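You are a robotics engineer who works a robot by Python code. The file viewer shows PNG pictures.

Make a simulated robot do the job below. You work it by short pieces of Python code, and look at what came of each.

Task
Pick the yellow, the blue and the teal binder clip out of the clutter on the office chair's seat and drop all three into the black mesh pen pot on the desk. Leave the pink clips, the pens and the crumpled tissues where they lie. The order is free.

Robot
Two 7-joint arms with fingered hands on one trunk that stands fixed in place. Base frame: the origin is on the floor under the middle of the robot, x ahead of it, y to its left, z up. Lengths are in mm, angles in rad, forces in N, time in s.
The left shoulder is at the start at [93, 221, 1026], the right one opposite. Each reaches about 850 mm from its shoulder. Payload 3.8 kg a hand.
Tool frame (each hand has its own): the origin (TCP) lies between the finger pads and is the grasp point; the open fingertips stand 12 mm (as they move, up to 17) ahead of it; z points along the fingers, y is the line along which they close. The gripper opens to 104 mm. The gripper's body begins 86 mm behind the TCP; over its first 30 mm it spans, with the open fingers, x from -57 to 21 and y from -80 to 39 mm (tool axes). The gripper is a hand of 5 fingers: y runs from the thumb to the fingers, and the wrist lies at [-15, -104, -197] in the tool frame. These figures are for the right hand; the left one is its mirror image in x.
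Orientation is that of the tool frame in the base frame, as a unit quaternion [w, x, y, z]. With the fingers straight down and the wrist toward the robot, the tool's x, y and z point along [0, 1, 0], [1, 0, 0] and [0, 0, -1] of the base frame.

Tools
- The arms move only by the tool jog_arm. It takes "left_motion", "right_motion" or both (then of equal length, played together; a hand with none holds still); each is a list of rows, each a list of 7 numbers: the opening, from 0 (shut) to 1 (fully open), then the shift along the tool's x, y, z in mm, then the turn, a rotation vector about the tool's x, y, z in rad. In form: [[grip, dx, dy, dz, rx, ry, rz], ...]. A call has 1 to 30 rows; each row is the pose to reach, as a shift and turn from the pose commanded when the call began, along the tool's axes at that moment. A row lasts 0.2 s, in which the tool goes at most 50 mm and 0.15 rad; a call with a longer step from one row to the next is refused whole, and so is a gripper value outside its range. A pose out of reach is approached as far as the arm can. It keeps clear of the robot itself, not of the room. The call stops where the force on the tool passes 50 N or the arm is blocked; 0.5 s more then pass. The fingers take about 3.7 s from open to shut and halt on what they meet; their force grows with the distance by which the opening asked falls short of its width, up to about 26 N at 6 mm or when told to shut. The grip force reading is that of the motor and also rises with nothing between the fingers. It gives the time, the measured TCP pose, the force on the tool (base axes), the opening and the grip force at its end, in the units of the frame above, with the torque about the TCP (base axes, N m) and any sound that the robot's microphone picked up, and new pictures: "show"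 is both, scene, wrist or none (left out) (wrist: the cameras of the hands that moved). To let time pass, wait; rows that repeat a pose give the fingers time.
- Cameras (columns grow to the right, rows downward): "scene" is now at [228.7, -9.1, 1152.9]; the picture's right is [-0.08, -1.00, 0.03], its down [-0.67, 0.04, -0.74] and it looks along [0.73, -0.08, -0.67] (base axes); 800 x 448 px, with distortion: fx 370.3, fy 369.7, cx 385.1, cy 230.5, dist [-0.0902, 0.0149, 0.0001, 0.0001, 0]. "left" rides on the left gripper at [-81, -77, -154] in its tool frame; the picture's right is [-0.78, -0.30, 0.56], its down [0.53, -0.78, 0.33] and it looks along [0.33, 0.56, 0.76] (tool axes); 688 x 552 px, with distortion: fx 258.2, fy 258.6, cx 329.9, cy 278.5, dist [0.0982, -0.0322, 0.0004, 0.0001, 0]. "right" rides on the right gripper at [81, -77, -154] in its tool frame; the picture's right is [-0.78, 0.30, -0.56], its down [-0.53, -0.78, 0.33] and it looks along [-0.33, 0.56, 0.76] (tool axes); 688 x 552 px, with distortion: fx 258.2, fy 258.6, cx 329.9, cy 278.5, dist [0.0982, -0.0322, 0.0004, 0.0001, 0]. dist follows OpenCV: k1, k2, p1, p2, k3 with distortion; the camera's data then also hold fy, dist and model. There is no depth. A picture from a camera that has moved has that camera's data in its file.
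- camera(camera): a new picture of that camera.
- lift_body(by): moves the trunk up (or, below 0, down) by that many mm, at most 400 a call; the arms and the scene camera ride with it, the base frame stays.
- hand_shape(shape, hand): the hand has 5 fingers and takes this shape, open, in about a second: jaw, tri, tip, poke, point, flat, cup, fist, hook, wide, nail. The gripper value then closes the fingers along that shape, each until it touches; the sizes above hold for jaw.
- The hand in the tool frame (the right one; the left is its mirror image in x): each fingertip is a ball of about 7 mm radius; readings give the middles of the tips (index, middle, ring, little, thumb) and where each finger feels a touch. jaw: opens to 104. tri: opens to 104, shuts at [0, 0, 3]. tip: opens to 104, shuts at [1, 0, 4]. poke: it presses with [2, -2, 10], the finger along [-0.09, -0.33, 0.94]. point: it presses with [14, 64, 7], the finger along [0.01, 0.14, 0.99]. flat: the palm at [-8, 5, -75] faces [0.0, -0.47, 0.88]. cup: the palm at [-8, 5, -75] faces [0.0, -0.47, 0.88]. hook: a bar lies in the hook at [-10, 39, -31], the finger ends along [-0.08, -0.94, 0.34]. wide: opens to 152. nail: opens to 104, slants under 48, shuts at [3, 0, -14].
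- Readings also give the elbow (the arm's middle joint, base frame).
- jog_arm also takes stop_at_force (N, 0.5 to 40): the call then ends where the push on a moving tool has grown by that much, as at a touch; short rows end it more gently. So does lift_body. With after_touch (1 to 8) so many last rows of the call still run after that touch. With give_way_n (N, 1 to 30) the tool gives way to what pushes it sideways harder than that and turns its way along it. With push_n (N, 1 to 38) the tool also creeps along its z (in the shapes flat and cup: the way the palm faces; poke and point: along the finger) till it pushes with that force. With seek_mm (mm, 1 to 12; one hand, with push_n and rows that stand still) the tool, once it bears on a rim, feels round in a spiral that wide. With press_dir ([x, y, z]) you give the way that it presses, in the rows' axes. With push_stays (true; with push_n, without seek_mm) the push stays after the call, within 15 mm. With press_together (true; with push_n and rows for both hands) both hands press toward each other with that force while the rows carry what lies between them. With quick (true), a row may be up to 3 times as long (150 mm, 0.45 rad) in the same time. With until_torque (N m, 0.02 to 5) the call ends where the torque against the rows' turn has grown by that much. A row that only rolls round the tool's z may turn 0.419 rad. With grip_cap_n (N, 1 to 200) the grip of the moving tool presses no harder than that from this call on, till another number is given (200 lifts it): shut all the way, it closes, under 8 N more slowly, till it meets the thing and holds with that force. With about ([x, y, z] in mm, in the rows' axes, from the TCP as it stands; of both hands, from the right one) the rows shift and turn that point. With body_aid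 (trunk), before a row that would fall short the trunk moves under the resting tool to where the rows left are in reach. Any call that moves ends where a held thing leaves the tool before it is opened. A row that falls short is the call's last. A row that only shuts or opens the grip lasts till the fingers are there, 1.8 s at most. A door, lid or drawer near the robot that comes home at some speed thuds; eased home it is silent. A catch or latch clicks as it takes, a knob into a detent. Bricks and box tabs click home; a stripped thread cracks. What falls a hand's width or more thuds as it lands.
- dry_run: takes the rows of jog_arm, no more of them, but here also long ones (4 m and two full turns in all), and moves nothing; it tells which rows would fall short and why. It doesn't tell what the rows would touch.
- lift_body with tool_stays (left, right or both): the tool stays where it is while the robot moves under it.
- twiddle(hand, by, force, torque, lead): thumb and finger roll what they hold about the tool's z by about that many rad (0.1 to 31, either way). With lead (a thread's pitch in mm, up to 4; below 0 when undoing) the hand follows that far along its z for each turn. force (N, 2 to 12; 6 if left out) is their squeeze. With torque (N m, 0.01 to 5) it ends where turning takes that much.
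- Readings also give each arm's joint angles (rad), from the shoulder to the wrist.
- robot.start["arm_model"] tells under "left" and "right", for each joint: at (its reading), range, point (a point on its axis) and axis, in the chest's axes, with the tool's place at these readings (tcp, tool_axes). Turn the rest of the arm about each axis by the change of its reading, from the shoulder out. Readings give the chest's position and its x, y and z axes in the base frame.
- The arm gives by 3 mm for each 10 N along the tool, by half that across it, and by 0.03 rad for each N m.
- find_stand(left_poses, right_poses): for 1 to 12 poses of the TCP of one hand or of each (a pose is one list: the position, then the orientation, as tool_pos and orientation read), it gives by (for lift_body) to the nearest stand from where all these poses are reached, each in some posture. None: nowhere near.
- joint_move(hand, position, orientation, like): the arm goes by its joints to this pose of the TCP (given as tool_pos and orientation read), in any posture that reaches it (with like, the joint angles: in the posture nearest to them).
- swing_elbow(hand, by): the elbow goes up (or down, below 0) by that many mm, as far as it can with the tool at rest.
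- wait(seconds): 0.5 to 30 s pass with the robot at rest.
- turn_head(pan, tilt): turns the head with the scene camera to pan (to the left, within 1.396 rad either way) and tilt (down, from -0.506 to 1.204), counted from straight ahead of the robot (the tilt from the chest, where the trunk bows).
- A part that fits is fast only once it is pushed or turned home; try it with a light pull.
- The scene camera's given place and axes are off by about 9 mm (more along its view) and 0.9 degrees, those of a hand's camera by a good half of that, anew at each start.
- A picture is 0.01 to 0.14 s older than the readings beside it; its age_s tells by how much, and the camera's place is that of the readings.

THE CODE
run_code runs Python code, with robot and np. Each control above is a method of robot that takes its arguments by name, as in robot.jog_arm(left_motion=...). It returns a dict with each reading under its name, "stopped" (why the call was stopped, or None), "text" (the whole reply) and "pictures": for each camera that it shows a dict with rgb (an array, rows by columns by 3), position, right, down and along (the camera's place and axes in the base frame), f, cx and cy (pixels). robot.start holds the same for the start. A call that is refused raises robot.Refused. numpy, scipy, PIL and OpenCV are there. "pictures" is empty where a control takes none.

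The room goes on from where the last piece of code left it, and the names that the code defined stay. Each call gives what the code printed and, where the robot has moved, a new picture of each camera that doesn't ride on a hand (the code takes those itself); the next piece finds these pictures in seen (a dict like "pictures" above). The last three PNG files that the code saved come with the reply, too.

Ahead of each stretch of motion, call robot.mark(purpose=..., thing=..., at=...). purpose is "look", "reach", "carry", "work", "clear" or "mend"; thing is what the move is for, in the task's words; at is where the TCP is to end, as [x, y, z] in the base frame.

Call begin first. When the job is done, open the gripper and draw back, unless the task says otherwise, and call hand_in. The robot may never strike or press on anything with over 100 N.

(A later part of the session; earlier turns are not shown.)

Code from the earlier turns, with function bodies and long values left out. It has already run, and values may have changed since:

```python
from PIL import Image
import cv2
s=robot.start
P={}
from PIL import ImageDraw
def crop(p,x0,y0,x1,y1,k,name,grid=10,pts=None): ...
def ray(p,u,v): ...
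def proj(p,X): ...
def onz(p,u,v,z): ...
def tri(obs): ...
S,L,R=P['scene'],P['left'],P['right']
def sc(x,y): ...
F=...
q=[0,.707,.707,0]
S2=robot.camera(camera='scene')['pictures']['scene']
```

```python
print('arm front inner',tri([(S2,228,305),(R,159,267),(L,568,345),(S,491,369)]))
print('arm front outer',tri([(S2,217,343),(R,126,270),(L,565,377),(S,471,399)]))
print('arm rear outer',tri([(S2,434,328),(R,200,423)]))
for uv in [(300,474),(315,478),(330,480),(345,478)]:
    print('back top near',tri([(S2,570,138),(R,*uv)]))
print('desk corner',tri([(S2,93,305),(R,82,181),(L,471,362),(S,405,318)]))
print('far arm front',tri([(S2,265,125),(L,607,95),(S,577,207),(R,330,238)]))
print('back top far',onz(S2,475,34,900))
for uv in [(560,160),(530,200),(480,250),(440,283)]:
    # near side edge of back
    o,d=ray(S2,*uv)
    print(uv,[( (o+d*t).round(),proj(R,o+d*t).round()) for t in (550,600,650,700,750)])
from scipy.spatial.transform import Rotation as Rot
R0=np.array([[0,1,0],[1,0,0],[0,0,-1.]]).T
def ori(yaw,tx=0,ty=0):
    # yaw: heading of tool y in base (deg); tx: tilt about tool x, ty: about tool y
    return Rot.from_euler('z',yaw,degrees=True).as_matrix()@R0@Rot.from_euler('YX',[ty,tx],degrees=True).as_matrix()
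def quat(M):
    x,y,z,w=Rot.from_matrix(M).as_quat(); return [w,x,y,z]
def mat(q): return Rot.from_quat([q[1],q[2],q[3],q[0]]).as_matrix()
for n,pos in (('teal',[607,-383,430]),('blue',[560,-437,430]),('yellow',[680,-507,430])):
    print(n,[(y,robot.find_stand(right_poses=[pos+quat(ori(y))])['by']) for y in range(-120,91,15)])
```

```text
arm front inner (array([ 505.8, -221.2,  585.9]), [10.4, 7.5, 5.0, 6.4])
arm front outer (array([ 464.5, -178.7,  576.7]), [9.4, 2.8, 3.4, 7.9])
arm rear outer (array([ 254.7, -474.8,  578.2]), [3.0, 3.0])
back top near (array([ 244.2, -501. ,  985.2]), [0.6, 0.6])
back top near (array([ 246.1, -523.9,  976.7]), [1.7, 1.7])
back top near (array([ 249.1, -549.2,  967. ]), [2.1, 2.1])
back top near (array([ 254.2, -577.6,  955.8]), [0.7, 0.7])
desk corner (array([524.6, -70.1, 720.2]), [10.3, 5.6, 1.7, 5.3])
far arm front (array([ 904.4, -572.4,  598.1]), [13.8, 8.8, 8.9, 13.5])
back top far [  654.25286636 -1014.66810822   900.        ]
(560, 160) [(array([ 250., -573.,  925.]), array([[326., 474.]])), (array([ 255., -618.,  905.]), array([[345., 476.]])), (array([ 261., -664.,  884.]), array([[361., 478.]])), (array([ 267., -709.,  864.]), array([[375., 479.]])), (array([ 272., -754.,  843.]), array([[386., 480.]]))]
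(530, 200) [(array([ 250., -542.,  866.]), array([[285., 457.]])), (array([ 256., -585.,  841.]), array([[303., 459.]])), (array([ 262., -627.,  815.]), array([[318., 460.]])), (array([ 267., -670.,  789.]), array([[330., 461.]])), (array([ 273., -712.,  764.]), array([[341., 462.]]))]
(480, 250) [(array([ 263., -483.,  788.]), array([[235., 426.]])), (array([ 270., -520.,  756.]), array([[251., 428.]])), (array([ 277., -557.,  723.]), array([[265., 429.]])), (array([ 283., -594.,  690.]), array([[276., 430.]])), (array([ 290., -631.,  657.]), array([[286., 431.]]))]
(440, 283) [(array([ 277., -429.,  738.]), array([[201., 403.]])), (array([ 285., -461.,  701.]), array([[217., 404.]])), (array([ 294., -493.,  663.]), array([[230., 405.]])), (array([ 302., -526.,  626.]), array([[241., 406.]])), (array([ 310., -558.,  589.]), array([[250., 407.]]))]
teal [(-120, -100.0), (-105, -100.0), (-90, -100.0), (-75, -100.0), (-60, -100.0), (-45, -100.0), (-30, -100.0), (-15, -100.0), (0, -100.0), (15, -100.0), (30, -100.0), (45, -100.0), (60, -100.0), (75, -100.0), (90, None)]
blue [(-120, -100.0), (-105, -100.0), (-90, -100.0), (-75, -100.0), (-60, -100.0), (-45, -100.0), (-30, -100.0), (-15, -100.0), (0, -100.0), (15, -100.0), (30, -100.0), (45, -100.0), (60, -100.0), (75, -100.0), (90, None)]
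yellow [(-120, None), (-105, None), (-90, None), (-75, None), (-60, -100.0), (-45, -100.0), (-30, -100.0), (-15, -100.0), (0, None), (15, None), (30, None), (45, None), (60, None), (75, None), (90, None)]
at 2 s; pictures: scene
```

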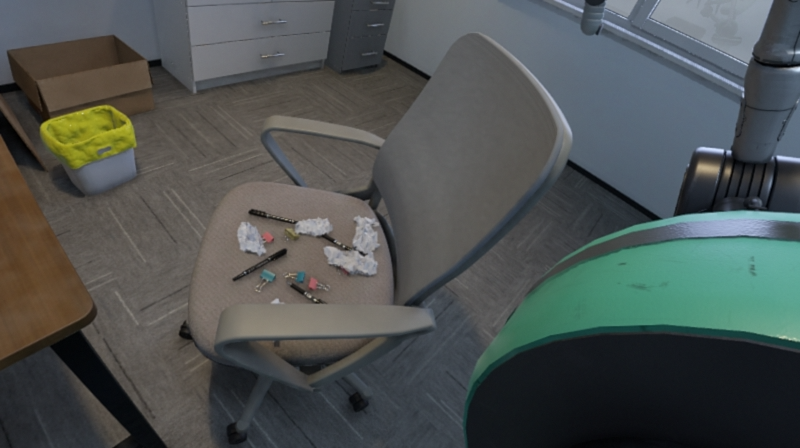

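```python
AM=s['arm_model']
def fk(hand,q,chest=None):
    m=AM[hand]; Rm=np.eye(3); t=np.zeros(3); pts=[]
    for i in range(7):
        p=np.array(m['point'][i]);a=np.array(m['axis'][i]);a/=np.linalg.norm(a)
        pts.append(Rm@p+t)
        Ri=Rot.from_rotvec(a*(q[i]-m['at'][i])).as_matrix()
        t=Rm@(p-Ri@p)+t; Rm=Rm@Ri
    pts.append(Rm@np.array(m['tcp'])+t); M=Rm@np.array(m['tool_axes']).T
    pts=np.array(pts)
    if chest is not None:
        C=np.array(chest[1]).T; pts=pts@C.T+np.array(chest[0]); M=C@M
    return pts,M
ch0=(s['chest position'],s['chest axes'])
print(fk('right',s['right_joint angles'],ch0)[0].round())
print(fk('left',s['left_joint angles'],ch0)[0].round())
for e in (0.035,.2,.4,.6,.8,1,1.2,1.5):
    q=list(s['right_joint angles']);q[3]=e;p,_=fk('right',q);print(e,np.linalg.norm(p[5]-p[1]).round())
print('desk left',onz(S,27,328,720),onz(S,222,57,720),onz(S,364,57,720),onz(L,262,455,720),onz(L,227,175,720))
def rows_to(p0,M0,poses,grips):
    out=[]
    for (p,M),g in zip(poses,grips):
        out.append([float(g)]+list(map(float,M0.T@(np.array(p)-p0)))+list(map(float,Rot.from_matrix(M0.T@M).as_rotvec())))
    return out
p0=np.array(s['right_tool_pos']);M0=mat(s['right_orientation'])
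for tgt in [([607,-383,430],ori(-30)),([560,-437,430],ori(-40)),([680,-507,430],ori(-40)),([699,65,850],ori(20)),([699,65,850],ori(20,-25))]:
    r=robot.dry_run(right_motion=rows_to(p0,M0,[([550,-350,850],ori(-10)),tgt],[1,1]));print(tgt[0],r)
```

```text
[[  92. -152. 1025.]
 [  92. -221. 1025.]
 [  85. -308. 1015.]
 [  84. -514. 1016.]
 [ 131. -508. 1114.]
 [ 225. -434. 1303.]
 [ 258. -434. 1259.]
 [ 329. -419. 1105.]]
[[  92.  152. 1025.]
 [  92.  221. 1026.]
 [ 177.  236. 1041.]
 [ 376.  246. 1094.]
 [ 411.  166. 1160.]
 [ 425.  -15. 1289.]
 [ 458.  -15. 1245.]
 [ 529.  -30. 1092.]]
0.035 621.0
0.2 623.0
0.4 619.0
0.6 610.0
0.8 594.0
1 573.0
1.2 546.0
1.5 495.0
desk left [525.82450972 458.72211112 720.        ] [1688.79915823  467.26822404  720.        ] [1653.18989612  -60.74635801  720.        ] [530.7057083  440.97831939 720.        ] [1687.31700839  429.43401303  720.        ]
[607, -383, 430] {'stopped': None, 'text': 'right hand would fall short: row 2 (row 2: joint 1, 2 at its end (1 is at the shoulder); short by 106.0 mm and 0.087 rad; another posture of the arm reaches the last pose; with body_aid the robot looks for a place from which the rows are in reach)\nright fingertips at the last pose, as now bent (base frame): [[660.0, -405.0, 428.0], [652.0, -420.0, 427.0], [643.0, -435.0, 431.0], [634.0, -447.0, 450.0], [555.0, -352.0, 429.0]]', 'right hand would fall short': 'row 2 (row 2: joint 1, 2 at its end (1 is at the shoulder); short by 106.0 mm and 0.087 rad; another posture of the arm reaches the last pose; with body_aid the robot looks for a place from which the rows are in reach)', 'right fingertips at the last pose, as now bent (base frame)': [[660.0, -405.0, 428.0], [652.0, -420.0, 427.0], [643.0, -435.0, 431.0], [634.0, -447.0, 450.0], [555.0, -352.0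, 429.0]], 'pictures': {}}
[560, -437, 430] {'stopped': None, 'text': 'right hand would fall short: row 2 (row 2: joint 1, 2 at its end (1 is at the shoulder); short by 91.0 mm and 0.105 rad; another posture of the arm reaches the last pose; with body_aid the robot looks for a place from which the rows are in reach)\nright fingertips at the last pose, as now bent (base frame): [[608.0, -468.0, 428.0], [598.0, -482.0, 427.0], [587.0, -495.0, 431.0], [575.0, -505.0, 450.0], [514.0, -398.0, 429.0]]', 'right hand would fall short': 'row 2 (row 2: joint 1, 2 at its end (1 is at the shoulder); short by 91.0 mm and 0.105 rad; another posture of the arm reaches the last pose; with body_aid the robot looks for a place from which the rows are in reach)', 'right fingertips at the last pose, as now bent (base frame)': [[608.0, -468.0, 428.0], [598.0, -482.0, 427.0], [587.0, -495.0, 431.0], [575.0, -505.0, 450.0], [514.0, -398.0, 429.0]], 'pictures': {}}
[680, -507, 430] {'stopped': None, 'text': 'right hand would fall short: row 2 (row 2: joint 1, 2 at its end (1 is at the shoulder); short by 151.0 mm and 0.175 rad; the last pose is in reach with the trunk moved by -100.0 mm; with body_aid the robot looks for a place from which the rows are in reach)\nright fingertips at the last pose, as now bent (base frame): [[728.0, -538.0, 428.0], [718.0, -552.0, 427.0], [707.0, -565.0, 431.0], [695.0, -575.0, 450.0], [634.0, -468.0, 429.0]]', 'right hand would fall short': 'row 2 (row 2: joint 1, 2 at its end (1 is at the shoulder); short by 151.0 mm and 0.175 rad; the last pose is in reach with the trunk moved by -100.0 mm; with body_aid the robot looks for a place from which the rows are in reach)', 'right fingertips at the last pose, as now bent (base frame)': [[728.0, -538.0, 428.0], [718.0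, -552.0, 427.0], [707.0, -565.0, 431.0], [695.0, -575.0, 450.0], [634.0, -468.0, 429.0]], 'pictures': {}}
[699, 65, 850] {'stopped': None, 'text': 'right hand would fall short: row 2 (row 2: joint 1, 2 at its end (1 is at the shoulder); short by 139.0 mm and 0.175 rad; another posture of the arm reaches the last pose; with body_aid the robot looks for a place from which the rows are in reach)\nright fingertips at the last pose, as now bent (base frame): [[751.0, 92.0, 848.0], [758.0, 76.0, 847.0], [763.0, 60.0, 851.0], [767.0, 46.0, 870.0], [643.0, 46.0, 849.0]]', 'right hand would fall short': 'row 2 (row 2: joint 1, 2 at its end (1 is at the shoulder); short by 139.0 mm and 0.175 rad; another posture of the arm reaches the last pose; with body_aid the robot looks for a place from which the rows are in reach)', 'right fingertips at the last pose, as now bent (base frame)': [[751.0, 92.0, 848.0], [758.0, 76.0, 847.0], [763.0, 60.0, 851.0], [767.0, 46.0, 870.0], [643.0, 46.0, 849.0]], 'pictures': {}}
[699, 65, 850] {'stopped': None, 'text': 'right hand would fall short: row 2 (row 2: joint 1, 2 at its end (1 is at the shoulder); short by 91.0 mm and 0.122 rad; another posture of the arm reaches the last pose; with body_aid the robot looks for a place from which the rows are in reach)\nright fingertips at the last pose, as now bent (base frame): [[747.0, 91.0, 872.0], [754.0, 75.0, 872.0], [758.0, 59.0, 876.0], [754.0, 41.0, 892.0], [649.0, 49.0, 824.0]]', 'right hand would fall short': 'row 2 (row 2: joint 1, 2 at its end (1 is at the shoulder); short by 91.0 mm and 0.122 rad; another posture of the arm reaches the last pose; with body_aid the robot looks for a place from which the rows are in reach)', 'right fingertips at the last pose, as now bent (base frame)': [[747.0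, 91.0, 872.0], [754.0, 75.0, 872.0], [758.0, 59.0, 876.0], [754.0, 41.0, 892.0], [649.0, 49.0, 824.0]], 'pictures': {}}
at 2 s; pictures: scene
```

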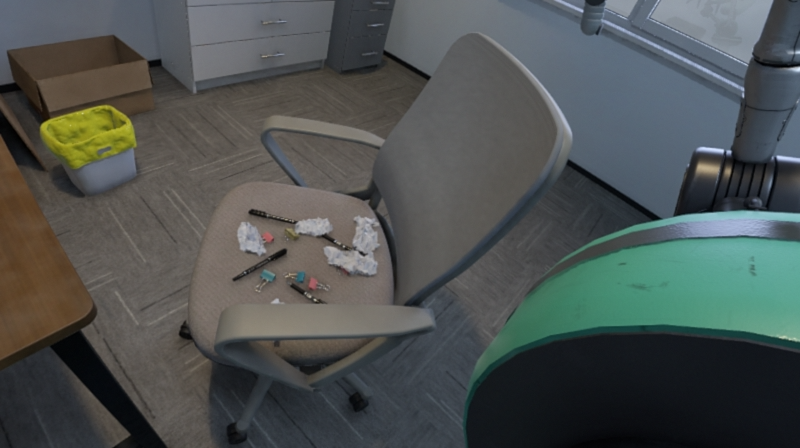

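```python
def ortho(p,c,half,z,k,name=None,grid=20,pts=None):
    # up = +x, right = -y
    n=int(2*half*k); jj,ii=np.meshgrid(np.arange(n),np.arange(n))
    X=np.stack([c[0]+half-ii/k,c[1]+half-jj/k,np.full(ii.shape,float(z))],-1).reshape(-1,3)-p['position']
    x=X@p['right']/(X@p['along']);y=X@p['down']/(X@p['along']);r2=x*x+y*y;d=p['dist']
    f=1+d[0]*r2+d[1]*r2*r2
    u=(x*f+2*d[2]*x*y+d[3]*(r2+2*x*x))*p['f']+p['cx'];v=(y*f+d[2]*(r2+2*y*y)+2*d[3]*x*y)*p['fy']+p['cy']
    im=Image.fromarray(cv2.remap(p['rgb'],u.reshape(n,n).astype('f4'),v.reshape(n,n).astype('f4'),cv2.INTER_CUBIC))
    D=ImageDraw.Draw(im)
    for gx in range(int(np.ceil((c[0]-half)/grid))*grid,int(c[0]+half),grid):
        Y=(c[0]+half-gx)*k;D.text((2,Y-5),str(gx),fill='yellow')
        for gy in range(int(np.ceil((c[1]-half)/grid))*grid,int(c[1]+half),grid):
            Xx=(c[1]+half-gy)*k;D.text((Xx-10,2),str(gy),fill='yellow');D.line([Xx-2,Y,Xx+2,Y],fill='cyan');D.line([Xx,Y-2,Xx,Y+2],fill='cyan')
    for q in (pts or []):
        Y=(c[0]+half-q[0])*k;Xx=(c[1]+half-q[1])*k;rr=q[2]*k;D.ellipse([Xx-rr,Y-rr,Xx+rr,Y+rr],outline='red')
    if name: im.save(name)
    return im
def side(ims,name):
    W=sum(i.width for i in ims);o=Image.new('RGB',(W,max(i.height for i in ims)));x=0
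    for i in ims:o.paste(i,(x,0));x+=i.width
    o.save(name)
side([ortho(p,(620,-445),120,432,3.2) for p in (L,R)],'a.png')
side([ortho(p,(620,-445),120,432,3.2) for p in (S,S2)],'b.png')
W=np.array([-15,-104,-197.])
pts=[]
for az,el in [(-30,-30),(0,-30),(-70,-30),(-30,-55),(-70,-55),(10,-15)]:
    d=np.array([np.cos(np.radians(az))*np.cos(np.radians(el)),np.sin(np.radians(az))*np.cos(np.radians(el)),np.sin(np.radians(el))])
    M=ori(az);lo,hi=520,780
    for _ in range(7):
        m=(lo+hi)/2;w=np.array([100,-221,920])+d*m
        b=robot.find_stand(right_poses=[list(w-M@W)+quat(M)])['by']
        if b is None: hi=m
        else: lo=m;bb=b
    pts.append(np.array([100,-221,920])+d*lo);print(az,el,lo,bb)
from scipy.optimize import least_squares
pts=np.array(pts);r=least_squares(lambda c:np.linalg.norm(pts-c,axis=1)-620,[100,-221,920]);print(r.x,r.fun)
```

```text
-30 -30 633.75 -100.0
0 -30 639.84375 -100.0
-70 -30 613.4375 -100.0
-30 -55 631.71875 -100.0
-70 -55 617.5 -100.0
10 -15 637.8125 -100.0
[ 118.15281008 -204.97513409  912.99746299] [ 3.9993518   0.83584529 -1.89945569  1.98922654 -2.64565199 -3.82457628]
at 2 s; pictures: scene, a.png, b.png
```

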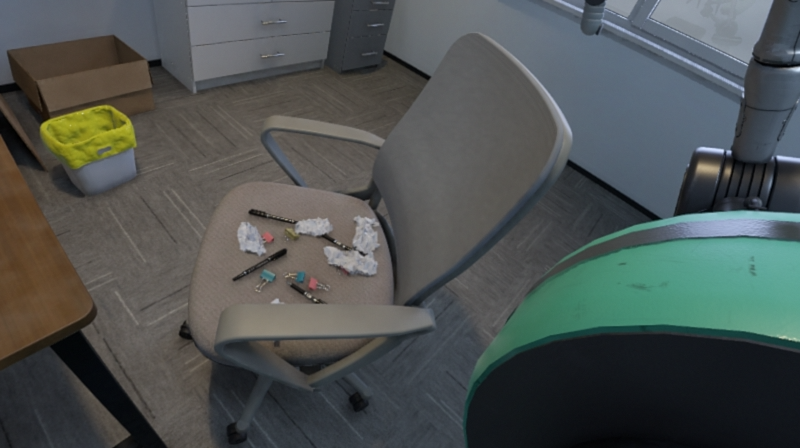

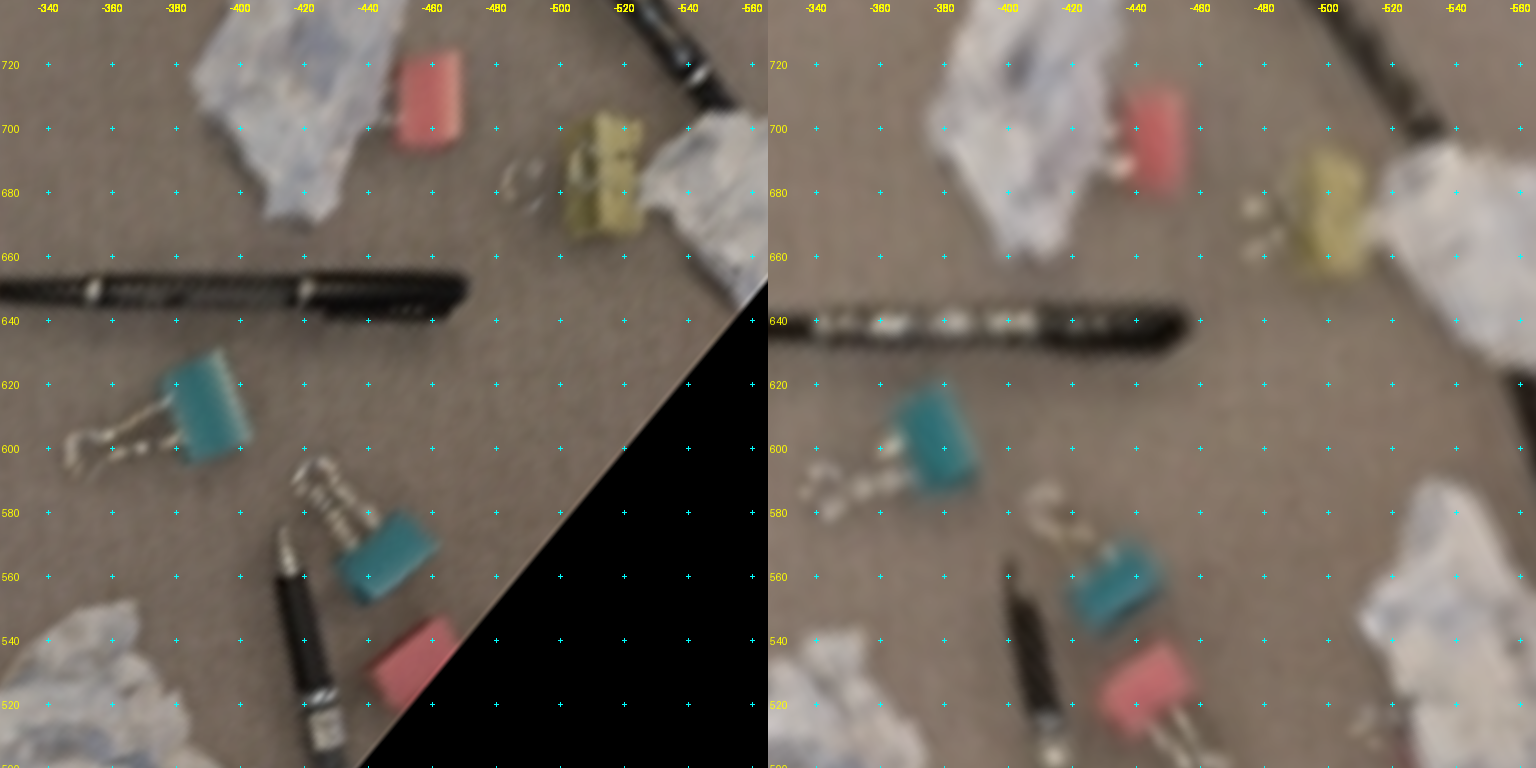

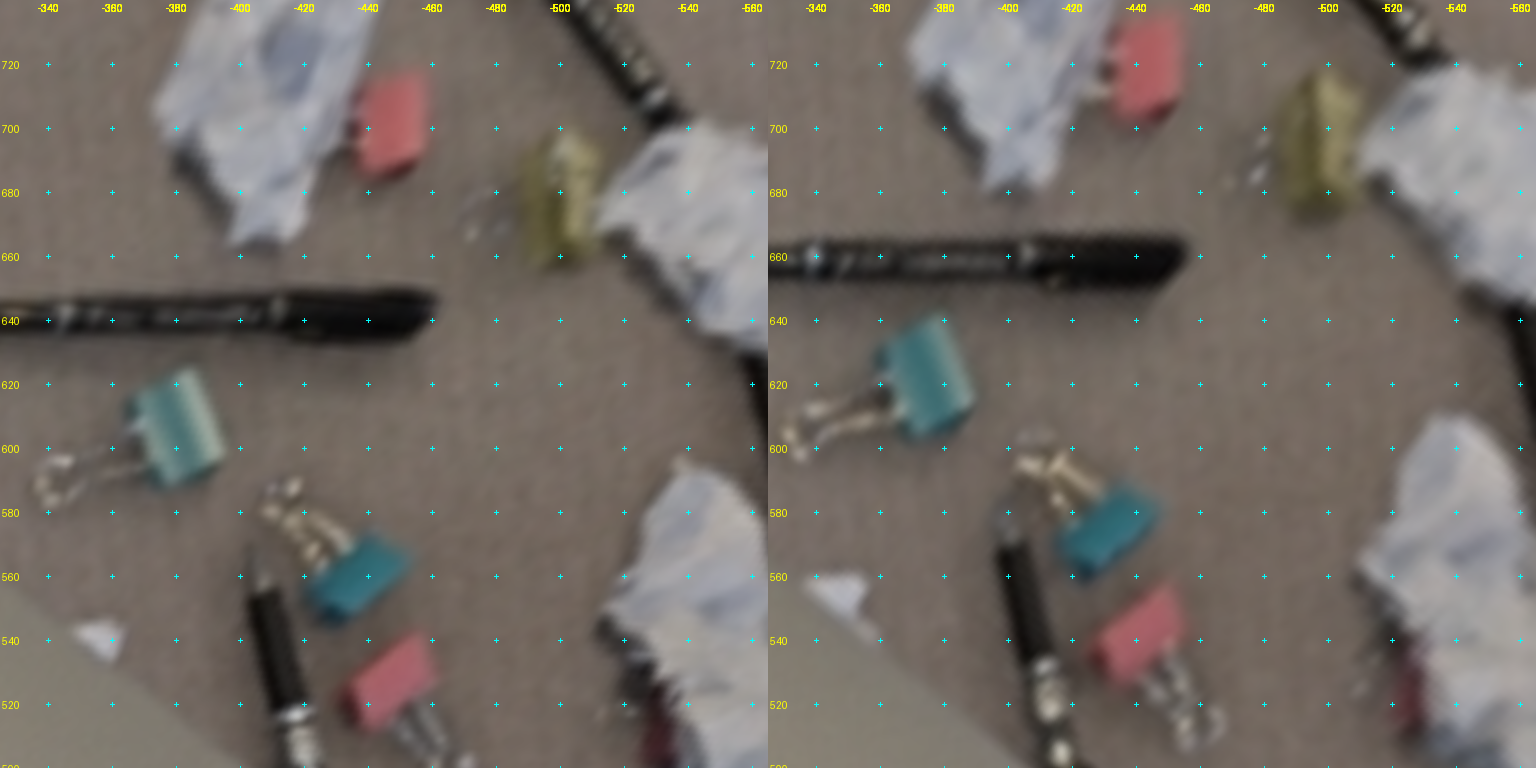

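```python
# armrest inner edge: match R edge points to L / S2 edge curves
def curve_tri(pa,uv,pb,poly):
    poly=np.array(poly,float);best=None
    for i in range(len(poly)-1):
        for t in np.linspace(0,1,30):
            X,e=tri([(pa,*uv),(pb,*(poly[i]*(1-t)+poly[i+1]*t))])
            if best is None or e[0]<best[1]:best=(X,e[0])
    return best
for uv in [(162,275),(167,290),(178,322),(192,355),(207,384)]:
    print(uv,onz(R,*uv,600).round(),curve_tri(R,uv,S2,[(228,305),(280,304),(340,304),(400,306),(432,310)]),curve_tri(R,uv,L,[(568,345),(600,346),(640,353),(688,361)]))
print([onz(L,*uv,600).round() for uv in [(568,345),(600,346),(640,353),(688,361)]])
print([onz(S2,*uv,600).round() for uv in [(228,305),(280,304),(340,304),(400,306)]])
def seg(a,b,n=12): return np.linspace(a,b,n)
ARM=np.vstack([seg([505,-221,600],[300,-500,600],30),seg([464,-179,600],[255,-475,600],30)])
edge=np.vstack([seg([300,-470,600],[288,-473,686]),seg([288,-473,686],[266,-501,772]),seg([266,-501,772],[247,-523,877]),seg([247,-523,877],[245,-535,960])])
BACK=np.vstack([edge+np.array([.74,-.67,0])*t for t in range(0,420,30)])
def ik(hand,p,M,chest,q0,fix=None):
    lo,hi=np.array(AM[hand]['range']).T
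    def f(q):
        P_,Mq=fk(hand,q,chest)
        e=list(P_[7]-p)+list(200*Rot.from_matrix(Mq@M.T).as_rotvec())
        if fix: e.append(50*(q[fix[0]]-fix[1]))
        return np.r_[e,0.3*(q-q0)]
    r=least_squares(f,np.clip(q0,lo+1e-3,hi-1e-3),bounds=(lo,hi));return r.x,np.linalg.norm(r.fun[:6])
from scipy.spatial.distance import cdist
def clear(q,chest):
    P_,M=fk('right',q,chest)
    A=np.vstack([seg(P_[2],P_[3]),seg(P_[3],P_[4]),seg(P_[4],P_[5]),seg(P_[5],P_[6])])
    cam=P_[7]+M@np.array([81,-77,-154])
    return dict(elbow=P_[3].round().tolist(),arm=int(cdist(A,ARM).min()),back=int(cdist(A,BACK).min()),cam=int(cdist([cam],ARM).min()))
def chest_guess(by):
    a=0.295-by*0.0007;C=[[np.cos(a),0,-np.sin(a)],[0,1,0],[np.sin(a),0,np.cos(a)]];return ([54-by*.25,0,1037+by],C)
for by in (-50,-120):
  for n,p,M in [('teal',[607,-383,432],ori(18)),('blue',[560,-437,432],ori(-53)),('yel',[680,-505,432],ori(0)),('hover',[600,-350,750],ori(10)),('pot',[699,65,850],ori(20,-15))]:
    for q3 in (0.6,1.2,1.7,2.1,2.45):
        q,e=ik('right',np.array(p),M,chest_guess(by),np.array([1.3,.5,q3,1,q3,-.6,0]),(2,q3))
        print(by,n,q.round(2),round(e,1),clear(q,chest_guess(by)))
```

```text
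(162, 275) [ 480. -240.  600.] (array([ 472.2, -243.6,  624. ]), 0.5) (array([ 513.8, -228.6,  508. ]), 2.9)
(167, 290) [ 456. -267.  600.] (array([ 445.2, -270.7,  633.1]), 0.3) (array([ 522.9, -247. ,  389.5]), 3.7)
(178, 322) [ 405. -324.  600.] (array([ 395.6, -324.8,  640.7]), 0.2) (array([ 556.5, -314.6,  -40.4]), 5.8)
(192, 355) [ 357. -386.  600.] (array([ 352.1, -383.4,  632.2]), 0.1) (array([  670.4,  -533.6, -1392.5]), 1.9)
(207, 384) [ 318. -444.  600.] (array([ 317.5, -442.6,  609.8]), 0.3) (array([  734.9, -1137.1, -3670.9]), 0.1)
[array([ 508., -216.,  600.]), array([ 490., -250.,  600.]), array([ 462., -284.,  600.]), array([ 432., -321.,  600.])]
[array([ 510., -220.,  600.]), array([ 460., -286.,  600.]), array([ 396., -364.,  600.]), array([ 325., -445.,  600.])]
-50 teal [ 0.74  0.09  0.6   0.99  0.42 -1.02 -1.09] 0.0 {'elbow': [241.0, -265.0, 719.0], 'arm': 53, 'back': 152, 'cam': 68}
-50 teal [ 1.   -0.12  1.2   0.99 -0.02 -1.08 -1.43] 0.0 {'elbow': [295.0, -214.0, 752.0], 'arm': 68, 'back': 175, 'cam': 68}
-50 teal [ 1.27 -0.15  1.7   0.99  2.77  1.03  1.44] 0.0 {'elbow': [338.0, -207.0, 798.0], 'arm': 90, 'back': 175, 'cam': 68}
-50 teal [ 1.47 -0.08  2.1   0.99  2.5   0.93  1.24] 0.0 {'elbow': [365.0, -224.0, 840.0], 'arm': 108, 'back': 175, 'cam': 68}
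-50 teal [1.63 0.05 2.45 0.99 2.25 0.81 1.07] 0.0 {'elbow': [378.0, -255.0, 874.0], 'arm': 120, 'back': 175, 'cam': 68}
-50 blue [ 0.6  -0.11  0.6   1.28 -0.55 -0.86  0.52] 0.0 {'elbow': [205.0, -205.0, 699.0], 'arm': 37, 'back': 190, 'cam': 122}
-50 blue [ 0.93 -0.37  1.2   1.28 -0.78 -0.63  0.09] 0.0 {'elbow': [271.0, -141.0, 747.0], 'arm': 48, 'back': 198, 'cam': 122}
-50 blue [ 1.25 -0.4   1.71  1.27 -0.87 -0.43 -0.27] 0.9 {'elbow': [325.0, -134.0, 802.0], 'arm': 61, 'back': 198, 'cam': 123}
-50 blue [ 1.5  -0.33  2.1   1.28  2.38  0.26  2.42] 0.0 {'elbow': [361.0, -152.0, 850.0], 'arm': 69, 'back': 198, 'cam': 122}
-50 blue [ 1.67 -0.18  2.41  1.28  2.86  0.16  1.63] 1.3 {'elbow': [382.0, -187.0, 888.0], 'arm': 74, 'back': 198, 'cam': 123}
-50 yel [ 1.16  0.4   0.6   0.19  0.39 -0.54 -1.01] 27.8 {'elbow': [314.0, -351.0, 816.0], 'arm': 125, 'back': 137, 'cam': 170}
-50 yel [ 1.21  0.36  1.2   0.19 -0.14 -0.55 -1.12] 27.8 {'elbow': [314.0, -351.0, 816.0], 'arm': 130, 'back': 146, 'cam': 170}
-50 yel [1.27 0.36 1.7  0.19 2.56 0.53 1.94] 27.8 {'elbow': [314.0, -351.0, 816.0], 'arm': 136, 'back': 151, 'cam': 170}
-50 yel [1.31 0.37 2.1  0.19 2.19 0.5  1.88] 27.8 {'elbow': [314.0, -351.0, 816.0], 'arm': 141, 'back': 151, 'cam': 170}
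-50 yel [1.34 0.39 2.45 0.19 1.85 0.47 1.85] 27.8 {'elbow': [314.0, -351.0, 816.0], 'arm': 146, 'back': 151, 'cam': 170}
-50 hover [ 1.   -0.15  0.6   1.82 -0.06 -1.82 -0.75] 0.0 {'elbow': [304.0, -194.0, 762.0], 'arm': 198, 'back': 265, 'cam': 306}
-50 hover [ 1.29 -0.4   0.96  1.79 -0.43 -1.75 -1.09] 6.0 {'elbow': [342.0, -129.0, 829.0], 'arm': 255, 'back': 275, 'cam': 309}
-50 hover [ 2.32 -0.4   2.13  1.77  1.94  1.15  1.48] 11.6 {'elbow': [365.0, -130.0, 1074.0], 'arm': 328, 'back': 272, 'cam': 311}
-50 hover [ 2.4  -0.4   2.22  1.81  1.92  1.05  1.44] 2.7 {'elbow': [357.0, -129.0, 1092.0], 'arm': 325, 'back': 278, 'cam': 307}
-50 hover [ 2.59 -0.24  2.45  1.82  1.77  0.83  1.36] 0.0 {'elbow': [340.0, -169.0, 1141.0], 'arm': 324, 'back': 280, 'cam': 306}
-50 pot [ 1.17 -0.4  -0.2   1.41 -0.1  -1.4  -0.02] 8.9 {'elbow': [321.0, -102.0, 817.0], 'arm': 270, 'back': 348, 'cam': 479}
-50 pot [ 1.18 -0.4  -0.17  1.4  -0.08 -1.41 -0.04] 15.5 {'elbow': [323.0, -102.0, 820.0], 'arm': 271, 'back': 348, 'cam': 478}
-50 pot [ 1.19 -0.4  -0.14  1.38 -0.06 -1.41 -0.06] 21.1 {'elbow': [325.0, -103.0, 822.0], 'arm': 271, 'back': 348, 'cam': 477}
-50 pot [ 1.79 -0.4   2.57  0.03  2.86 -0.33  0.8 ] 190.4 {'elbow': [375.0, -122.0, 920.0], 'arm': 336, 'back': 350, 'cam': 469}
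-50 pot [ 1.79 -0.4   2.57  0.03  2.86 -0.33  0.8 ] 190.4 {'elbow': [375.0, -122.0, 920.0], 'arm': 336, 'back': 350, 'cam': 469}
-120 teal [ 0.7   0.04  0.6   1.35  0.37 -1.26 -0.98] 0.0 {'elbow': [237.0, -249.0, 634.0], 'arm': 17, 'back': 153, 'cam': 68}
-120 teal [ 1.08 -0.26  1.2   1.35 -0.1  -1.31 -1.41] 0.0 {'elbow': [315.0, -173.0, 688.0], 'arm': 45, 'back': 175, 'cam': 68}
-120 teal [ 1.43 -0.3   1.7   1.35  2.71  1.23  1.42] 0.0 {'elbow': [369.0, -162.0, 757.0], 'arm': 78, 'back': 175, 'cam': 68}
-120 teal [ 1.71 -0.21  2.1   1.35  2.45  1.09  1.18] 0.0 {'elbow': [400.0, -185.0, 820.0], 'arm': 106, 'back': 175, 'cam': 68}
-120 teal [ 1.93 -0.03  2.45  1.35  2.21  0.91  0.97] 0.0 {'elbow': [413.0, -232.0, 873.0], 'arm': 122, 'back': 175, 'cam': 68}
-120 blue [ 0.6  -0.18  0.6   1.59 -0.5  -1.06  0.38] 0.0 {'elbow': [208.0, -184.0, 625.0], 'arm': 17, 'back': 193, 'cam': 122}
-120 blue [ 0.86 -0.4   0.98  1.57 -0.65 -0.91  0.06] 5.5 {'elbow': [265.0, -130.0, 664.0], 'arm': 32, 'back': 195, 'cam': 127}
-120 blue [ 1.03 -0.4   1.19  1.5  -0.69 -0.88 -0.09] 21.4 {'elbow': [300.0, -132.0, 688.0], 'arm': 41, 'back': 187, 'cam': 144}
-120 blue [ 1.78 -0.4   2.19  1.58  2.45  0.37  2.19] 2.1 {'elbow': [392.0, -129.0, 839.0], 'arm': 71, 'back': 197, 'cam': 124}
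-120 blue [ 1.96 -0.25  2.45  1.59  2.81  0.26  1.59] 0.0 {'elbow': [408.0, -166.0, 882.0], 'arm': 73, 'back': 198, 'cam': 122}
-120 yel [ 1.1   0.35  0.6   0.61  0.31 -0.9  -0.84] 0.0 {'elbow': [317.0, -336.0, 717.0], 'arm': 70, 'back': 130, 'cam': 199}
-120 yel [ 1.27  0.21  1.2   0.61 -0.2  -0.91 -1.08] 0.0 {'elbow': [346.0, -310.0, 736.0], 'arm': 91, 'back': 150, 'cam': 199}
-120 yel [ 1.46  0.19  1.7   0.61 -0.62 -0.85 -1.27] 0.0 {'elbow': [367.0, -305.0, 766.0], 'arm': 121, 'back': 150, 'cam': 199}
-120 yel [1.59 0.24 2.1  0.61 2.17 0.76 1.75] 0.0 {'elbow': [376.0, -315.0, 792.0], 'arm': 147, 'back': 150, 'cam': 199}
-120 yel [1.69 0.32 2.45 0.61 1.85 0.65 1.67] 0.0 {'elbow': [378.0, -331.0, 812.0], 'arm': 165, 'back': 150, 'cam': 199}
-120 hover [ 1.2  -0.15  0.6   1.88 -0.16 -2.   -0.77] 0.0 {'elbow': [351.0, -193.0, 723.0], 'arm': 149, 'back': 272, 'cam': 306}
-120 hover [ 1.48 -0.4   0.93  1.85 -0.56 -1.9  -1.11] 6.2 {'elbow': [377.0, -129.0, 794.0], 'arm': 217, 'back': 275, 'cam': 309}
-120 hover [ 2.6  -0.4   2.16  1.83  1.73  1.15  1.53] 11.5 {'elbow': [352.0, -130.0, 1058.0], 'arm': 328, 'back': 271, 'cam': 311}
-120 hover [ 2.67 -0.4   2.24  1.87  1.7   1.06  1.52] 3.1 {'elbow': [341.0, -128.0, 1073.0], 'arm': 325, 'back': 277, 'cam': 308}
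-120 hover [ 2.85 -0.25  2.45  1.88  1.54  0.83  1.51] 0.0 {'elbow': [316.0, -167.0, 1115.0], 'arm': 324, 'back': 280, 'cam': 306}
-120 pot [ 1.36 -0.4  -0.21  1.43 -0.07 -1.57  0.03] 8.9 {'elbow': [359.0, -101.0, 779.0], 'arm': 221, 'back': 333, 'cam': 480}
-120 pot [ 1.37 -0.4  -0.18  1.42 -0.05 -1.57  0.01] 15.5 {'elbow': [360.0, -102.0, 781.0], 'arm': 222, 'back': 333, 'cam': 479}
-120 pot [ 1.38 -0.4  -0.15  1.4  -0.03 -1.57 -0.01] 21.0 {'elbow': [362.0, -103.0, 784.0], 'arm': 223, 'back': 333, 'cam': 478}
-120 pot [ 1.96 -0.4   2.57  0.03  2.86 -0.4   0.81] 223.2 {'elbow': [396.0, -122.0, 881.0], 'arm': 294, 'back': 338, 'cam': 482}
-120 pot [ 1.96 -0.4   2.57  0.03  2.86 -0.4   0.81] 223.2 {'elbow': [396.0, -122.0, 881.0], 'arm': 294, 'back': 338, 'cam': 482}
at 2 s; pictures: none, as the robot has not moved
```

```python
t_=np.linspace(0,1,30)[:,None];arch=np.array([0,0,25.])*4*t_*(1-t_)
ARM=np.vstack([seg([505,-218,592],[300,-480,592],30)+arch,seg([464,-179,590],[255,-460,590],30)+arch])
for by in (-80,-120):
  for n,p,M in [('teal',[607,-383,432],ori(18)),('blue',[560,-437,432],ori(-53)),('blue+15',[560,-437,432],ori(-53,15)),('yel',[680,-505,432],ori(0)),('hover',[640,-300,750],ori(10)),('pot',[699,65,850],ori(20,-10))]:
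    for q3 in (-0.6,-1.2,-1.6,-2.,-2.4):
        q,e=ik('right',np.array(p),M,chest_guess(by),np.array([1.5,.5,q3,1,-q3*.7,-.8,0]),(2,q3))
        print(by,n,q.round(2),round(e,1),clear(q,chest_guess(by)))
```

```text
-80 teal [ 0.71  0.83 -0.6   1.17  1.22 -0.61 -0.42] 0.0 {'elbow': [208.0, -425.0, 756.0], 'arm': 75, 'back': 38, 'cam': 76}
-80 teal [ 1.03  0.98 -1.2   1.17  1.5  -0.39 -0.32] 0.0 {'elbow': [235.0, -449.0, 806.0], 'arm': 103, 'back': 45, 'cam': 76}
-80 teal [ 1.28  1.01 -1.6   1.17  1.72 -0.27 -0.34] 0.0 {'elbow': [255.0, -452.0, 834.0], 'arm': 114, 'back': 56, 'cam': 76}
-80 teal [ 1.52  0.98 -2.    1.17  2.11 -0.16 -0.53] 0.0 {'elbow': [278.0, -448.0, 860.0], 'arm': 122, 'back': 74, 'cam': 76}
-80 teal [ 1.71  0.9  -2.33  1.18  2.86 -0.08 -1.1 ] 3.2 {'elbow': [300.0, -437.0, 882.0], 'arm': 126, 'back': 98, 'cam': 74}
-80 blue [ 0.59  0.84 -0.6   1.42  0.19 -1.11  1.47] 0.0 {'elbow': [184.0, -426.0, 747.0], 'arm': 47, 'back': 52, 'cam': 125}
-80 blue [ 0.96  1.01 -1.2   1.42  0.38 -1.04  1.75] 0.0 {'elbow': [222.0, -454.0, 804.0], 'arm': 65, 'back': 48, 'cam': 125}
-80 blue [ 1.24  1.04 -1.6   1.42  0.48 -0.98  1.89] 0.0 {'elbow': [246.0, -458.0, 834.0], 'arm': 70, 'back': 54, 'cam': 125}
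-80 blue [ 1.52  1.01 -2.    1.42  0.57 -0.91  2.04] 0.0 {'elbow': [272.0, -453.0, 863.0], 'arm': 73, 'back': 68, 'cam': 125}
-80 blue [ 1.78  0.9  -2.4   1.42  0.66 -0.82  2.21] 0.0 {'elbow': [304.0, -437.0, 894.0], 'arm': 74, 'back': 103, 'cam': 125}
-80 blue+15 [ 0.71  0.84 -0.6   1.27  0.57 -1.12  1.2 ] 0.0 {'elbow': [208.0, -427.0, 758.0], 'arm': 83, 'back': 46, 'cam': 165}
-80 blue+15 [ 1.05  1.   -1.2   1.27  0.81 -0.97  1.41] 0.0 {'elbow': [236.0, -452.0, 813.0], 'arm': 109, 'back': 50, 'cam': 165}
-80 blue+15 [ 1.32  1.03 -1.6   1.27  0.94 -0.88  1.51] 0.0 {'elbow': [256.0, -456.0, 842.0], 'arm': 119, 'back': 57, 'cam': 165}
-80 blue+15 [ 1.58  0.99 -2.    1.27  1.06 -0.77  1.61] 0.0 {'elbow': [278.0, -451.0, 871.0], 'arm': 124, 'back': 74, 'cam': 165}
-80 blue+15 [ 1.81  0.89 -2.4   1.27  1.21 -0.63  1.71] 0.0 {'elbow': [306.0, -436.0, 900.0], 'arm': 128, 'back': 106, 'cam': 165}
-80 yel [ 1.23  0.54 -0.6   0.19  1.45 -0.55 -0.86] 10.2 {'elbow': [325.0, -358.0, 797.0], 'arm': 120, 'back': 118, 'cam': 194}
-80 yel [ 1.28  0.58 -1.2   0.19  2.04 -0.5  -0.88] 10.2 {'elbow': [325.0, -358.0, 797.0], 'arm': 130, 'back': 120, 'cam': 194}
-80 yel [ 1.32  0.58 -1.6   0.19  2.46 -0.47 -0.93] 10.2 {'elbow': [325.0, -358.0, 797.0], 'arm': 136, 'back': 124, 'cam': 194}
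-80 yel [ 1.37  0.58 -1.98  0.2   2.86 -0.45 -0.98] 10.2 {'elbow': [325.0, -359.0, 798.0], 'arm': 141, 'back': 129, 'cam': 195}
-80 yel [ 1.46  0.64 -2.17  0.37  2.86 -0.36 -0.85] 14.9 {'elbow': [327.0, -375.0, 817.0], 'arm': 156, 'back': 133, 'cam': 194}
-80 hover [ 1.17  1.   -0.6   1.75  1.03 -1.3   0.32] 0.0 {'elbow': [253.0, -458.0, 845.0], 'arm': 247, 'back': 56, 'cam': 309}
-80 hover [ 1.62  1.17 -1.2   1.75  1.22 -1.09  0.43] 0.0 {'elbow': [247.0, -480.0, 913.0], 'arm': 312, 'back': 48, 'cam': 309}
-80 hover [ 1.95  1.19 -1.6   1.75  1.31 -0.98  0.47] 0.0 {'elbow': [246.0, -482.0, 947.0], 'arm': 318, 'back': 50, 'cam': 309}
-80 hover [ 2.28  1.16 -2.    1.75  1.4  -0.86  0.5 ] 0.0 {'elbow': [246.0, -479.0, 982.0], 'arm': 318, 'back': 60, 'cam': 309}
-80 hover [ 2.59  1.07 -2.4   1.75  1.52 -0.72  0.52] 0.0 {'elbow': [249.0, -467.0, 1025.0], 'arm': 318, 'back': 94, 'cam': 309}
-80 pot [ 1.45 -0.08 -0.6   1.35  0.32 -1.51  0.36] 0.0 {'elbow': [381.0, -181.0, 835.0], 'arm': 238, 'back': 313, 'cam': 502}
-80 pot [ 1.83  0.22 -1.2   1.35  0.86 -1.26  0.73] 0.0 {'elbow': [402.0, -258.0, 928.0], 'arm': 316, 'back': 282, 'cam': 502}
-80 pot [ 2.12  0.27 -1.6   1.35  1.15 -1.05  0.88] 0.0 {'elbow': [395.0, -270.0, 999.0], 'arm': 375, 'back': 281, 'cam': 502}
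-80 pot [ 2.4   0.2  -2.    1.35  1.46 -0.8   0.96] 0.0 {'elbow': [375.0, -254.0, 1068.0], 'arm': 413, 'back': 295, 'cam': 502}
-80 pot [ 2.66  0.02 -2.4   1.35  1.89 -0.52  0.91] 0.0 {'elbow': [341.0, -206.0, 1125.0], 'arm': 439, 'back': 322, 'cam': 502}
-120 teal [ 0.7   0.96 -0.6   1.35  1.19 -0.65 -0.27] 0.0 {'elbow': [202.0, -450.0, 738.0], 'arm': 73, 'back': 17, 'cam': 76}
-120 teal [ 1.08  1.11 -1.2   1.35  1.39 -0.44 -0.15] 0.0 {'elbow': [228.0, -470.0, 791.0], 'arm': 102, 'back': 23, 'cam': 76}
-120 teal [ 1.36  1.13 -1.6   1.35  1.51 -0.33 -0.12] 0.0 {'elbow': [246.0, -473.0, 818.0], 'arm': 113, 'back': 33, 'cam': 76}
-120 teal [ 1.64  1.1  -2.    1.35  1.68 -0.21 -0.13] 0.0 {'elbow': [266.0, -469.0, 844.0], 'arm': 120, 'back': 47, 'cam': 76}
-120 teal [ 1.9   1.01 -2.4   1.35  2.22 -0.08 -0.48] 0.0 {'elbow': [292.0, -458.0, 872.0], 'arm': 126, 'back': 75, 'cam': 76}
-120 blue [ 0.6   0.96 -0.6   1.59  0.27 -1.19  1.5 ] 0.0 {'elbow': [184.0, -450.0, 731.0], 'arm': 46, 'back': 34, 'cam': 125}
-120 blue [ 1.02  1.13 -1.2   1.59  0.44 -1.11  1.75] 0.0 {'elbow': [219.0, -473.0, 788.0], 'arm': 65, 'back': 30, 'cam': 125}
-120 blue [ 1.33  1.15 -1.6   1.59  0.51 -1.05  1.87] 0.0 {'elbow': [239.0, -476.0, 817.0], 'arm': 70, 'back': 35, 'cam': 125}
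-120 blue [ 1.64  1.12 -2.    1.59  0.58 -0.99  1.99] 0.0 {'elbow': [261.0, -472.0, 845.0], 'arm': 73, 'back': 43, 'cam': 125}
-120 blue [ 1.92  1.02 -2.4   1.59  0.66 -0.9   2.14] 0.0 {'elbow': [290.0, -459.0, 877.0], 'arm': 74, 'back': 74, 'cam': 125}
-120 blue+15 [ 0.72  0.96 -0.6   1.44  0.64 -1.2   1.26] 0.0 {'elbow': [204.0, -451.0, 740.0], 'arm': 80, 'back': 26, 'cam': 165}
-120 blue+15 [ 1.11  1.12 -1.2   1.44  0.84 -1.05  1.44] 0.0 {'elbow': [230.0, -472.0, 796.0], 'arm': 108, 'back': 29, 'cam': 165}
-120 blue+15 [ 1.4   1.14 -1.6   1.44  0.94 -0.96  1.53] 0.0 {'elbow': [247.0, -474.0, 825.0], 'arm': 117, 'back': 35, 'cam': 165}
-120 blue+15 [ 1.7   1.11 -2.    1.44  1.04 -0.86  1.61] 0.0 {'elbow': [267.0, -471.0, 852.0], 'arm': 123, 'back': 47, 'cam': 165}
-120 blue+15 [ 1.96  1.02 -2.4   1.44  1.16 -0.73  1.7 ] 0.0 {'elbow': [292.0, -459.0, 883.0], 'arm': 127, 'back': 77, 'cam': 165}
-120 yel [ 1.1   0.72 -0.6   0.61  1.28 -0.66 -0.5 ] 0.0 {'elbow': [291.0, -401.0, 746.0], 'arm': 98, 'back': 71, 'cam': 205}
-120 yel [ 1.28  0.82 -1.2   0.61  1.75 -0.52 -0.49] 0.0 {'elbow': [299.0, -416.0, 774.0], 'arm': 129, 'back': 76, 'cam': 205}
-120 yel [ 1.42  0.84 -1.6   0.61  2.1  -0.44 -0.55] 0.0 {'elbow': [308.0, -418.0, 792.0], 'arm': 146, 'back': 87, 'cam': 205}
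-120 yel [ 1.56  0.82 -2.    0.61  2.54 -0.37 -0.71] 0.0 {'elbow': [320.0, -415.0, 808.0], 'arm': 160, 'back': 102, 'cam': 205}
-120 yel [ 1.68  0.78 -2.31  0.66  2.86 -0.32 -0.81] 4.0 {'elbow': [329.0, -412.0, 824.0], 'arm': 170, 'back': 117, 'cam': 204}
-120 hover [ 1.28  1.03 -0.6   1.79  1.09 -1.38  0.33] 0.0 {'elbow': [265.0, -463.0, 820.0], 'arm': 222, 'back': 47, 'cam': 309}
-120 hover [ 1.74  1.2  -1.2   1.79  1.28 -1.17  0.43] 0.0 {'elbow': [253.0, -483.0, 886.0], 'arm': 291, 'back': 41, 'cam': 309}
-120 hover [ 2.08  1.22 -1.6   1.79  1.37 -1.06  0.46] 0.0 {'elbow': [249.0, -485.0, 919.0], 'arm': 318, 'back': 44, 'cam': 309}
-120 hover [ 2.42  1.19 -2.    1.79  1.46 -0.95  0.48] 0.0 {'elbow': [246.0, -482.0, 952.0], 'arm': 318, 'back': 51, 'cam': 309}
-120 hover [ 2.73  1.09 -2.4   1.79  1.59 -0.81  0.49] 0.0 {'elbow': [244.0, -471.0, 994.0], 'arm': 318, 'back': 72, 'cam': 309}
-120 pot [ 1.57 -0.08 -0.6   1.35  0.37 -1.58  0.38] 0.0 {'elbow': [399.0, -181.0, 818.0], 'arm': 220, 'back': 305, 'cam': 502}
-120 pot [ 1.95  0.22 -1.2   1.35  0.94 -1.31  0.73] 0.0 {'elbow': [412.0, -259.0, 913.0], 'arm': 299, 'back': 277, 'cam': 502}
-120 pot [ 2.24  0.27 -1.6   1.35  1.24 -1.09  0.86] 0.0 {'elbow': [399.0, -271.0, 984.0], 'arm': 349, 'back': 277, 'cam': 502}
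-120 pot [ 2.52  0.21 -2.    1.35  1.57 -0.83  0.91] 0.0 {'elbow': [372.0, -254.0, 1050.0], 'arm': 380, 'back': 291, 'cam': 502}
-120 pot [ 2.78  0.02 -2.4   1.35  2.04 -0.56  0.8 ] 0.0 {'elbow': [334.0, -206.0, 1104.0], 'arm': 406, 'back': 317, 'cam': 502}
at 2 s; pictures: none, as the robot has not moved
```

```python
def mirror(p,n,d):
    H=np.eye(3)-2*np.outer(n,n);m=dict(p)
    m['position']=H@p['position']+2*d*n
    for k in('right','down','along'):m[k]=H@p[k]
    return m
# symmetric pairs in S2: armrest front, back top corner
for hd in (-34,-38,-42):
    n=np.array([np.cos(np.radians(hd)),np.sin(np.radians(hd)),0])
    a=onz(S2,228,305,592);b=onz(S2,268,129,592);d=n@(a+b)/2
    Sm=mirror(S2,n,d)
    print(hd,np.degrees(np.arctan2(*(b-a)[[1,0]])).round(),'corner',tri([(S2,563,135),(Sm,472,36)]))
    print('   ',[curve_tri(S2,uv,Sm,[(374,200),(372,175),(385,143),(420,92),(455,43),(470,34)]) for uv in [(545,170),(520,200),(480,243),(440,278),(415,298)]])
qs=np.array(s['right_joint angles'])
def handpts(P_,M): return P_[7]+np.array([[0,60,10],[0,-60,10],[-50,60,0],[81,-77,-154],[-55,20,-100],[20,20,-100]])@M.T
for p,M in [([640,-450,640],ori(-45,5)),([620,-440,600],ori(-50,5))]:
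  for q3 in (0.3,0,-.4,-.8,-1.2):
    q,e=ik('right',np.array(p),M,ch0,np.array([1.2,.5,q3,1,-q3*.5,-1.,1]),(2,q3))
    print(p,q.round(2),round(e,1),clear(q,ch0))
    o=[];dev=0
    for t in np.linspace(0,1,21):
        qq=qs+(q-qs)*t;c=clear(qq,ch0);P_,Mq=fk('right',qq,ch0)
        o.append((c['back'],c['arm'],int(cdist(handpts(P_,Mq),BACK).min())))
        dev=max(dev,cdist([P_[7]],seg(p0,p,60)).min())
    print('    min',np.min(o,0),'dev',dev)
```

```text
-34 -42.0 corner (array([ 280.3, -689.2,  915.9]), [4.5, 4.5])
    [(array([ 270.7, -649. ,  862.5]), 0.6), (array([ 275.6, -629.9,  803.6]), 0.9), (array([ 290.7, -598.3,  700. ]), 0.1), (array([ 316.4, -565.8,  591.8]), 0.7), (array([ 342.5, -558. ,  495.2]), 0.2)]
-38 -42.0 corner (array([ 274.3, -635.5,  929.7]), [2.2, 2.2])
    [(array([ 263.3, -597. ,  888.2]), 0.7), (array([ 268.5, -580.1,  832.8]), 0.7), (array([ 282.4, -552.3,  738.1]), 1.1), (array([ 305.7, -524.7,  638.2]), 0.4), (array([ 327.7, -512.6,  557.1]), 0.3)]
-42 -42.0 corner (array([ 269.7, -584.6,  942.5]), [9.2, 9.2])
    [(array([ 256.3, -550.9,  912.1]), 0.2), (array([ 260. , -530.4,  865.2]), 0.5), (array([ 272.4, -505.6,  779.6]), 0.3), (array([ 294.9, -482.7,  685.6]), 0.2), (array([ 313.5, -467.2,  618. ]), 0.1)]
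[640, -450, 640] [ 0.84  0.19  0.3   1.24 -0.23 -1.3   0.43] 0.0 {'elbow': [263.0, -286.0, 796.0], 'arm': 177, 'back': 194, 'cam': 279}
    min [  7 175   5] dev 234.14395136805823
[640, -450, 640] [ 0.8   0.43 -0.    1.24  0.05 -1.32  0.66] 0.0 {'elbow': [246.0, -343.0, 807.0], 'arm': 188, 'back': 150, 'cam': 279}
    min [  4 188   2] dev 185.05385854025252
[640, -450, 640] [ 0.86  0.7  -0.4   1.24  0.36 -1.27  0.91] 0.0 {'elbow': [239.0, -401.0, 846.0], 'arm': 220, 'back': 108, 'cam': 279}
    min [  4 220  48] dev 129.19691310873526
[640, -450, 640] [ 1.04  0.88 -0.8   1.24  0.59 -1.18  1.09] 0.0 {'elbow': [243.0, -433.0, 890.0], 'arm': 251, 'back': 89, 'cam': 279}
    min [ 11 251  96] dev 89.18468188735903
[640, -450, 640] [ 1.27  0.97 -1.2   1.24  0.77 -1.09  1.22] 0.0 {'elbow': [253.0, -447.0, 929.0], 'arm': 264, 'back': 83, 'cam': 279}
    min [ 15 264 129] dev 64.19993891090851
[620, -440, 600] [ 0.75  0.15  0.3   1.26 -0.29 -1.26  0.56] 0.0 {'elbow': [243.0, -275.0, 780.0], 'arm': 154, 'back': 190, 'cam': 242}
    min [  1 153   5] dev 240.20089210102867
[620, -440, 600] [ 0.71  0.4  -0.    1.26 -0.02 -1.29  0.78] 0.0 {'elbow': [227.0, -334.0, 791.0], 'arm': 163, 'back': 147, 'cam': 242}
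    min [  3 163   6] dev 191.89071309558977
[620, -440, 600] [ 0.78  0.68 -0.4   1.26  0.29 -1.26  1.05] 0.0 {'elbow': [224.0, -395.0, 830.0], 'arm': 192, 'back': 109, 'cam': 242}
    min [  3 192  39] dev 137.1382257774556
[620, -440, 600] [ 0.95  0.86 -0.8   1.26  0.52 -1.18  1.24] 0.0 {'elbow': [234.0, -429.0, 874.0], 'arm': 218, 'back': 89, 'cam': 242}
    min [  8 218  87] dev 98.20980007331987
[620, -440, 600] [ 1.18  0.95 -1.2   1.26  0.69 -1.1   1.38] 0.0 {'elbow': [247.0, -443.0, 913.0], 'arm': 221, 'back': 84, 'cam': 242}
    min [ 14 221 121] dev 73.60300884574188
at 2 s; pictures: none, as the robot has not moved
```

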